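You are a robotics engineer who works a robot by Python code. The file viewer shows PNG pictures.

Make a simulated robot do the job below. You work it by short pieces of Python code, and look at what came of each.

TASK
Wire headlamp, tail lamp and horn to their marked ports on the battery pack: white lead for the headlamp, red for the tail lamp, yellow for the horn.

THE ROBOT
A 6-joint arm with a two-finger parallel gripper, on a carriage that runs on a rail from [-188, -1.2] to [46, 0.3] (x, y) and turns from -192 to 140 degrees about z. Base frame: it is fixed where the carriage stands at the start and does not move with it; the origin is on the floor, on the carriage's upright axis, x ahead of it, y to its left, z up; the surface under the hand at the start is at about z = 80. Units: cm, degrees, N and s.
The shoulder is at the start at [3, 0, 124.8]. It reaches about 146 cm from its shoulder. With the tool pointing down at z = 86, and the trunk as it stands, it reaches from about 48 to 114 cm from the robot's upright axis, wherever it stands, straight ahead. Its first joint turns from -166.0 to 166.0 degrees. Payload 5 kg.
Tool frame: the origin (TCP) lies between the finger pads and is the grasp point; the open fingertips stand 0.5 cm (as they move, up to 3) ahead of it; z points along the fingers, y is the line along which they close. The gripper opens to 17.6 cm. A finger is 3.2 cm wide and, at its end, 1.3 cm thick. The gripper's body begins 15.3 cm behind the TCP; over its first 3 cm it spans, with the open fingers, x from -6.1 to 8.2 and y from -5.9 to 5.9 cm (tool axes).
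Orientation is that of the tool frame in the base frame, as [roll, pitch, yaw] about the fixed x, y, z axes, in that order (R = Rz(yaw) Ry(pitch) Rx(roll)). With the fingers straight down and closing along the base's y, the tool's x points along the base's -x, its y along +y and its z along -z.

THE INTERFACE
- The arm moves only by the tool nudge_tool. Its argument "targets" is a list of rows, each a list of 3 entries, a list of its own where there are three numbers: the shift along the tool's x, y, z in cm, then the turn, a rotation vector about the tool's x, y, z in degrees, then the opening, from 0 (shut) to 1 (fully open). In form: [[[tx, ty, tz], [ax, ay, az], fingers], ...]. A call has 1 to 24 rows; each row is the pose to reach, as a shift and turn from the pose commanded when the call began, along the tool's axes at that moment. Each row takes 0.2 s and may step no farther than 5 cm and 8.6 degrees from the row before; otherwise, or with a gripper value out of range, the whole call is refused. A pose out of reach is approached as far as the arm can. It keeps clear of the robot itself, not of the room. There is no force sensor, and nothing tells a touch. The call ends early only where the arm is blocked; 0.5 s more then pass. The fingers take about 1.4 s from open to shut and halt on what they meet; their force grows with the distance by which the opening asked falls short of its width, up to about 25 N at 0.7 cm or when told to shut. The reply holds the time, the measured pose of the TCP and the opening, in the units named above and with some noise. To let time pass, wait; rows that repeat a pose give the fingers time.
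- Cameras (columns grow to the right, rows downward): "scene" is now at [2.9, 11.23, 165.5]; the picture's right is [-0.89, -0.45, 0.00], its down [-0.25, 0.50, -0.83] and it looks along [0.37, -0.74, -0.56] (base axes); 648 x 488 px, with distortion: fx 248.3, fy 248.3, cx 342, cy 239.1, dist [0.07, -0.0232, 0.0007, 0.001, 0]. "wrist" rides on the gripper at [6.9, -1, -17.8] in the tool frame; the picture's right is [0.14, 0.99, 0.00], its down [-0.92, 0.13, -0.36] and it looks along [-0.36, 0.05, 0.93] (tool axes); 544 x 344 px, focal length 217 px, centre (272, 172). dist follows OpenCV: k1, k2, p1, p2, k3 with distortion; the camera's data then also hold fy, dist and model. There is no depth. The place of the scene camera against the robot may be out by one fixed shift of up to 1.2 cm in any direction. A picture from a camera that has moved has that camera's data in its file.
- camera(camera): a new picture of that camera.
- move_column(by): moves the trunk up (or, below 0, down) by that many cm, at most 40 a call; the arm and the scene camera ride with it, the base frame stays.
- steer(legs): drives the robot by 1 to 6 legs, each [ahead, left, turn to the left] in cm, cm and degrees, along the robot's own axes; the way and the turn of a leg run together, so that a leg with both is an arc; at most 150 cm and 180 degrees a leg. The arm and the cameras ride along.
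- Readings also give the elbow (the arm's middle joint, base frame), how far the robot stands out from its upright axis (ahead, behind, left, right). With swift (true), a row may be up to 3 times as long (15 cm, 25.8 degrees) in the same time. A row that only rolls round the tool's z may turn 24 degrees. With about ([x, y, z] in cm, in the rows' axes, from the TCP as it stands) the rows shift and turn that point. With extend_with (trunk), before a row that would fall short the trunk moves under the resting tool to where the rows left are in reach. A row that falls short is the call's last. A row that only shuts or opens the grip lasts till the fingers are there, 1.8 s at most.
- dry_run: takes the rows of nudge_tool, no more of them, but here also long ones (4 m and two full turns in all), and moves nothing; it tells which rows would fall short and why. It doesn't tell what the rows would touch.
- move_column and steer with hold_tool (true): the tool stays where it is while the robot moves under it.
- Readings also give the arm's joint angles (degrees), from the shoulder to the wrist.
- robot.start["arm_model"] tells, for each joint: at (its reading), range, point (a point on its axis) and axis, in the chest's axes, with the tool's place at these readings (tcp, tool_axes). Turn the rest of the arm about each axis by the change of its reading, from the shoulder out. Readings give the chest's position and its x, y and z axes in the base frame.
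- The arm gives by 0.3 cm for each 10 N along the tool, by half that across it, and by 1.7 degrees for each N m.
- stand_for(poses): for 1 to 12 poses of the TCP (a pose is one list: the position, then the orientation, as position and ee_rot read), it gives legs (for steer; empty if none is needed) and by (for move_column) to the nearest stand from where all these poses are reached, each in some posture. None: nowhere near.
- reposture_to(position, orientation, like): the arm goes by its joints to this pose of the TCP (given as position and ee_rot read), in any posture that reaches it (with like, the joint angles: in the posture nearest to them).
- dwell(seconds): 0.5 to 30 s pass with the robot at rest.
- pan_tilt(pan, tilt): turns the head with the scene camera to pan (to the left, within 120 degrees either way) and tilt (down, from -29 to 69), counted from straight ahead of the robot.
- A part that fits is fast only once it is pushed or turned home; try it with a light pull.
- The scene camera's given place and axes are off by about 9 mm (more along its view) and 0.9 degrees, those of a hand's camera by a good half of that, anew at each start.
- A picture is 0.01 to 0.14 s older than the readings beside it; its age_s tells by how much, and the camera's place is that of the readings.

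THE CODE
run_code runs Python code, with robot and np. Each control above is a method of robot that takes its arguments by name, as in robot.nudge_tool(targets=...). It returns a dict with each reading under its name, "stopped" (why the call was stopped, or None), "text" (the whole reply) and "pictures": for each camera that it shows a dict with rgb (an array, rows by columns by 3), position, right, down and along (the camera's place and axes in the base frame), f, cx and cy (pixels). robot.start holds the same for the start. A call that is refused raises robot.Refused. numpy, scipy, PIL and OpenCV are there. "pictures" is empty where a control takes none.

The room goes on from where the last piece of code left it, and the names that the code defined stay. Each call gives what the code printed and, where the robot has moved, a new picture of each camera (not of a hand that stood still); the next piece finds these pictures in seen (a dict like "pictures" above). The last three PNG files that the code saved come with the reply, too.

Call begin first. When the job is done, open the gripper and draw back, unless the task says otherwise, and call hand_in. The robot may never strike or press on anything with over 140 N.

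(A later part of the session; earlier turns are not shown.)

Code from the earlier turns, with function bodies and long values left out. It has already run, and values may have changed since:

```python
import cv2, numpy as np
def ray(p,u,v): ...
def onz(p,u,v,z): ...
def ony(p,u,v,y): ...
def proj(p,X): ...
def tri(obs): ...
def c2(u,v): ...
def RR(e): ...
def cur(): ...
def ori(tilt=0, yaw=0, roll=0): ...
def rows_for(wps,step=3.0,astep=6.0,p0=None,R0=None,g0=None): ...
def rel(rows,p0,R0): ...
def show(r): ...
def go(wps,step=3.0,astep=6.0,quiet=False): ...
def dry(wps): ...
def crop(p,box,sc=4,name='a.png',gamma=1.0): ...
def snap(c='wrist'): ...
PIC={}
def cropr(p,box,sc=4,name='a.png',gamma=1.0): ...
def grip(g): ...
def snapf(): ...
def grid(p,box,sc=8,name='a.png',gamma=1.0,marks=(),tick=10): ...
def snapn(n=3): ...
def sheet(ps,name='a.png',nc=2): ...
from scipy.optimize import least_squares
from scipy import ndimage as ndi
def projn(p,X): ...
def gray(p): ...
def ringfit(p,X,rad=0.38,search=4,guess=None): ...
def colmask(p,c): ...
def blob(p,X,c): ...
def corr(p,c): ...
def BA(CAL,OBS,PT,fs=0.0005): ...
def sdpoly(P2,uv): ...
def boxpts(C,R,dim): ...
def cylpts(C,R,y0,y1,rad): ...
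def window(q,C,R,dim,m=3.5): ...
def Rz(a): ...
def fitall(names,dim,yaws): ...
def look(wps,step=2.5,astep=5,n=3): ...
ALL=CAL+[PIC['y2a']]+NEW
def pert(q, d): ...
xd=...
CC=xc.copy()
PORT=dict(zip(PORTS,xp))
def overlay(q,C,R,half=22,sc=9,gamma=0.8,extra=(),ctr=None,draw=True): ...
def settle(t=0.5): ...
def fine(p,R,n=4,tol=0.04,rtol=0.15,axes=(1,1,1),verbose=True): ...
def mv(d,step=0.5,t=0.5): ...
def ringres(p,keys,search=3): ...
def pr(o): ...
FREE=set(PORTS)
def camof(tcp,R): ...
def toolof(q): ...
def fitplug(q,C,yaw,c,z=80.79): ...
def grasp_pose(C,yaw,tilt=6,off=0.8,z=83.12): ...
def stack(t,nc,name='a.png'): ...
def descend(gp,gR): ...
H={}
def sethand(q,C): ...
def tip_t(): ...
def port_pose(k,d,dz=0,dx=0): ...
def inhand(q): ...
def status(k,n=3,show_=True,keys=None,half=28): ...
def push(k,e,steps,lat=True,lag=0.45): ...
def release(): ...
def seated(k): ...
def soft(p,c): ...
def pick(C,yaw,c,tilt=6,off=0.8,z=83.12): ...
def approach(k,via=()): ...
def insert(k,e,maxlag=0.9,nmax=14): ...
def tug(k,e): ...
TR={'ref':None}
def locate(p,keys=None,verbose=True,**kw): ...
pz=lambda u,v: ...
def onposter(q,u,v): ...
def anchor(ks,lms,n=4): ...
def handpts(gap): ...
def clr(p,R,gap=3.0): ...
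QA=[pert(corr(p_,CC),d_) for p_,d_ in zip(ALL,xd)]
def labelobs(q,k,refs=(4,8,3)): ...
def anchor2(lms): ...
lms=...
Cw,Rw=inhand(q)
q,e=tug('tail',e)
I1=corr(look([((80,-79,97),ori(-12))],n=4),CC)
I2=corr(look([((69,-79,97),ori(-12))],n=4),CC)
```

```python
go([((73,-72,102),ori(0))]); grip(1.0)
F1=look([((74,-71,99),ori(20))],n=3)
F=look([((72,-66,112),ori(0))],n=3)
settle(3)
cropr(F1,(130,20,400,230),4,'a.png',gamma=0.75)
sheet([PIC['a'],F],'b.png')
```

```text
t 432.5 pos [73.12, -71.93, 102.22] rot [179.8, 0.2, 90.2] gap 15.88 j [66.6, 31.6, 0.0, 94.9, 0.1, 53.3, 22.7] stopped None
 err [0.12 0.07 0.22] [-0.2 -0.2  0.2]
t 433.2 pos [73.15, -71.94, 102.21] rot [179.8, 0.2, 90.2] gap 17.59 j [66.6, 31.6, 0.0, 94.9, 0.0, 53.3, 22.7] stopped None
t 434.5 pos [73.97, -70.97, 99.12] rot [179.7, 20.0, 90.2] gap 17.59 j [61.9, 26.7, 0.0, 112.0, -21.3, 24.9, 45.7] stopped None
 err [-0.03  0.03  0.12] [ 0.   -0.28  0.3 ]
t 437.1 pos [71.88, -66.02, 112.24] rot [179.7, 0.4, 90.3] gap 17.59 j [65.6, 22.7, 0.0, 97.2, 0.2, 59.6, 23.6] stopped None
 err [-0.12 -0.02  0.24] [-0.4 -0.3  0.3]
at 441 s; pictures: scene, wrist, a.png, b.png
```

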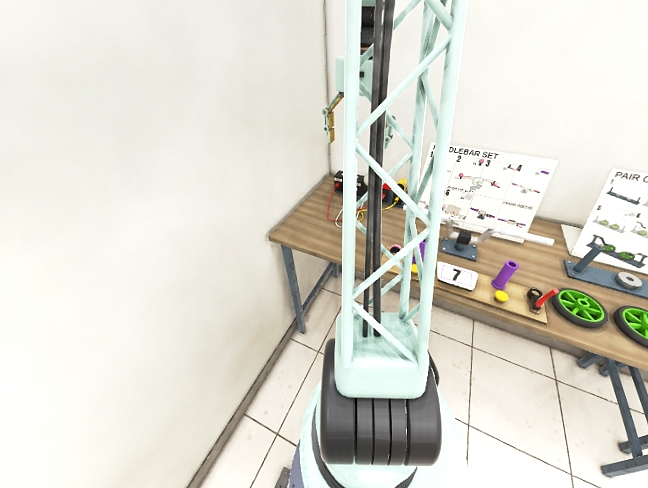

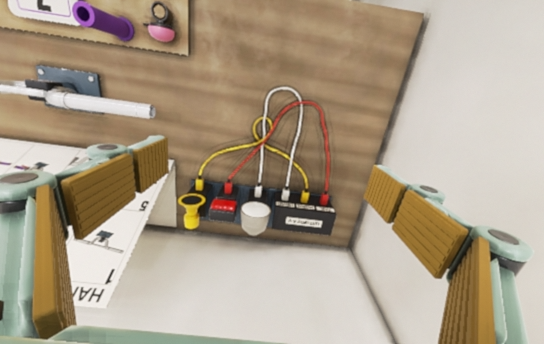

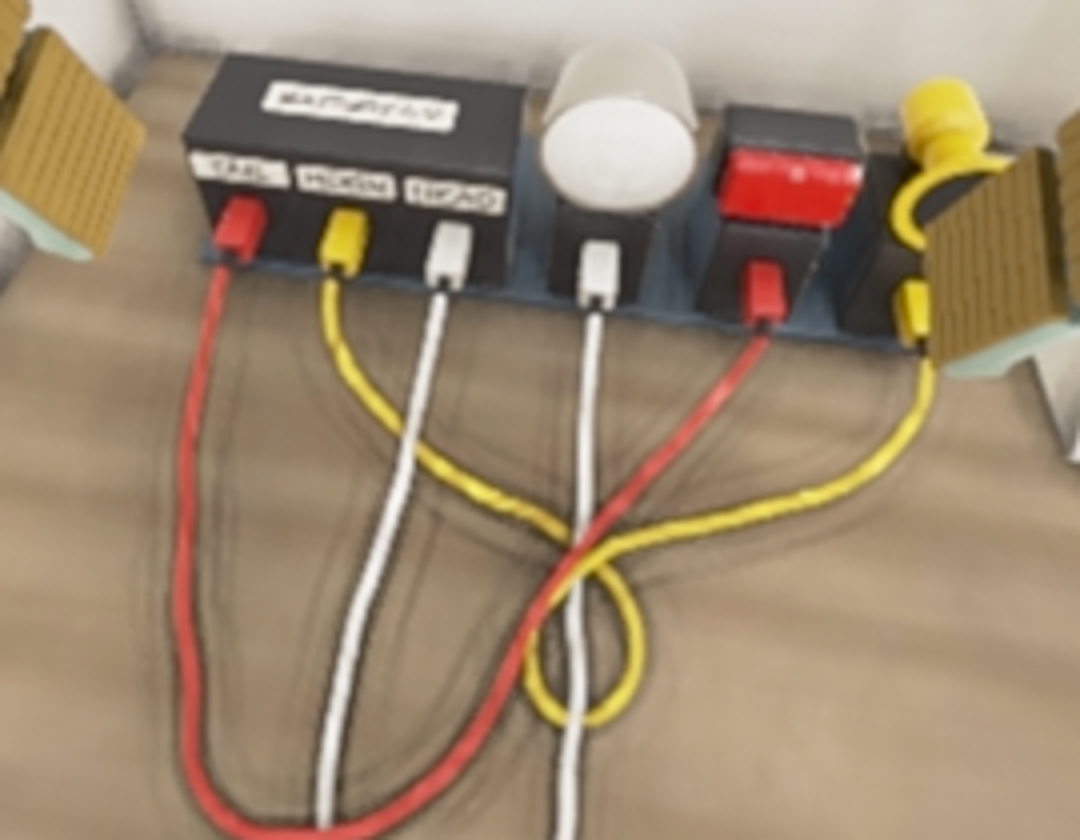

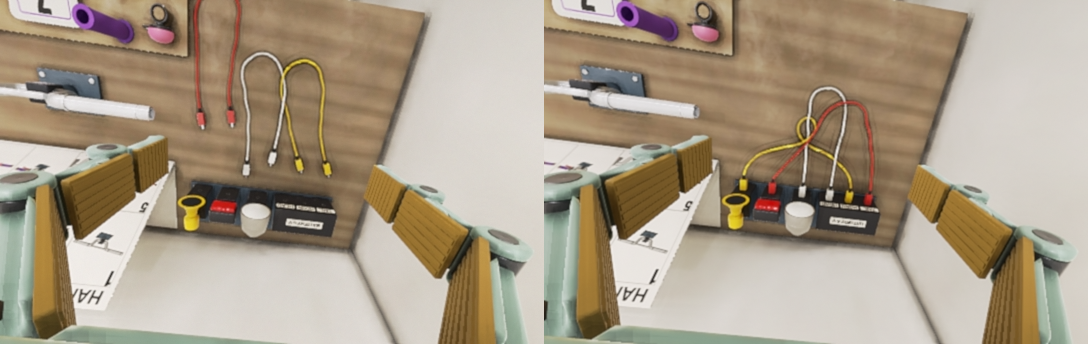

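Request:
hand_in()

```text
Handed in.
```

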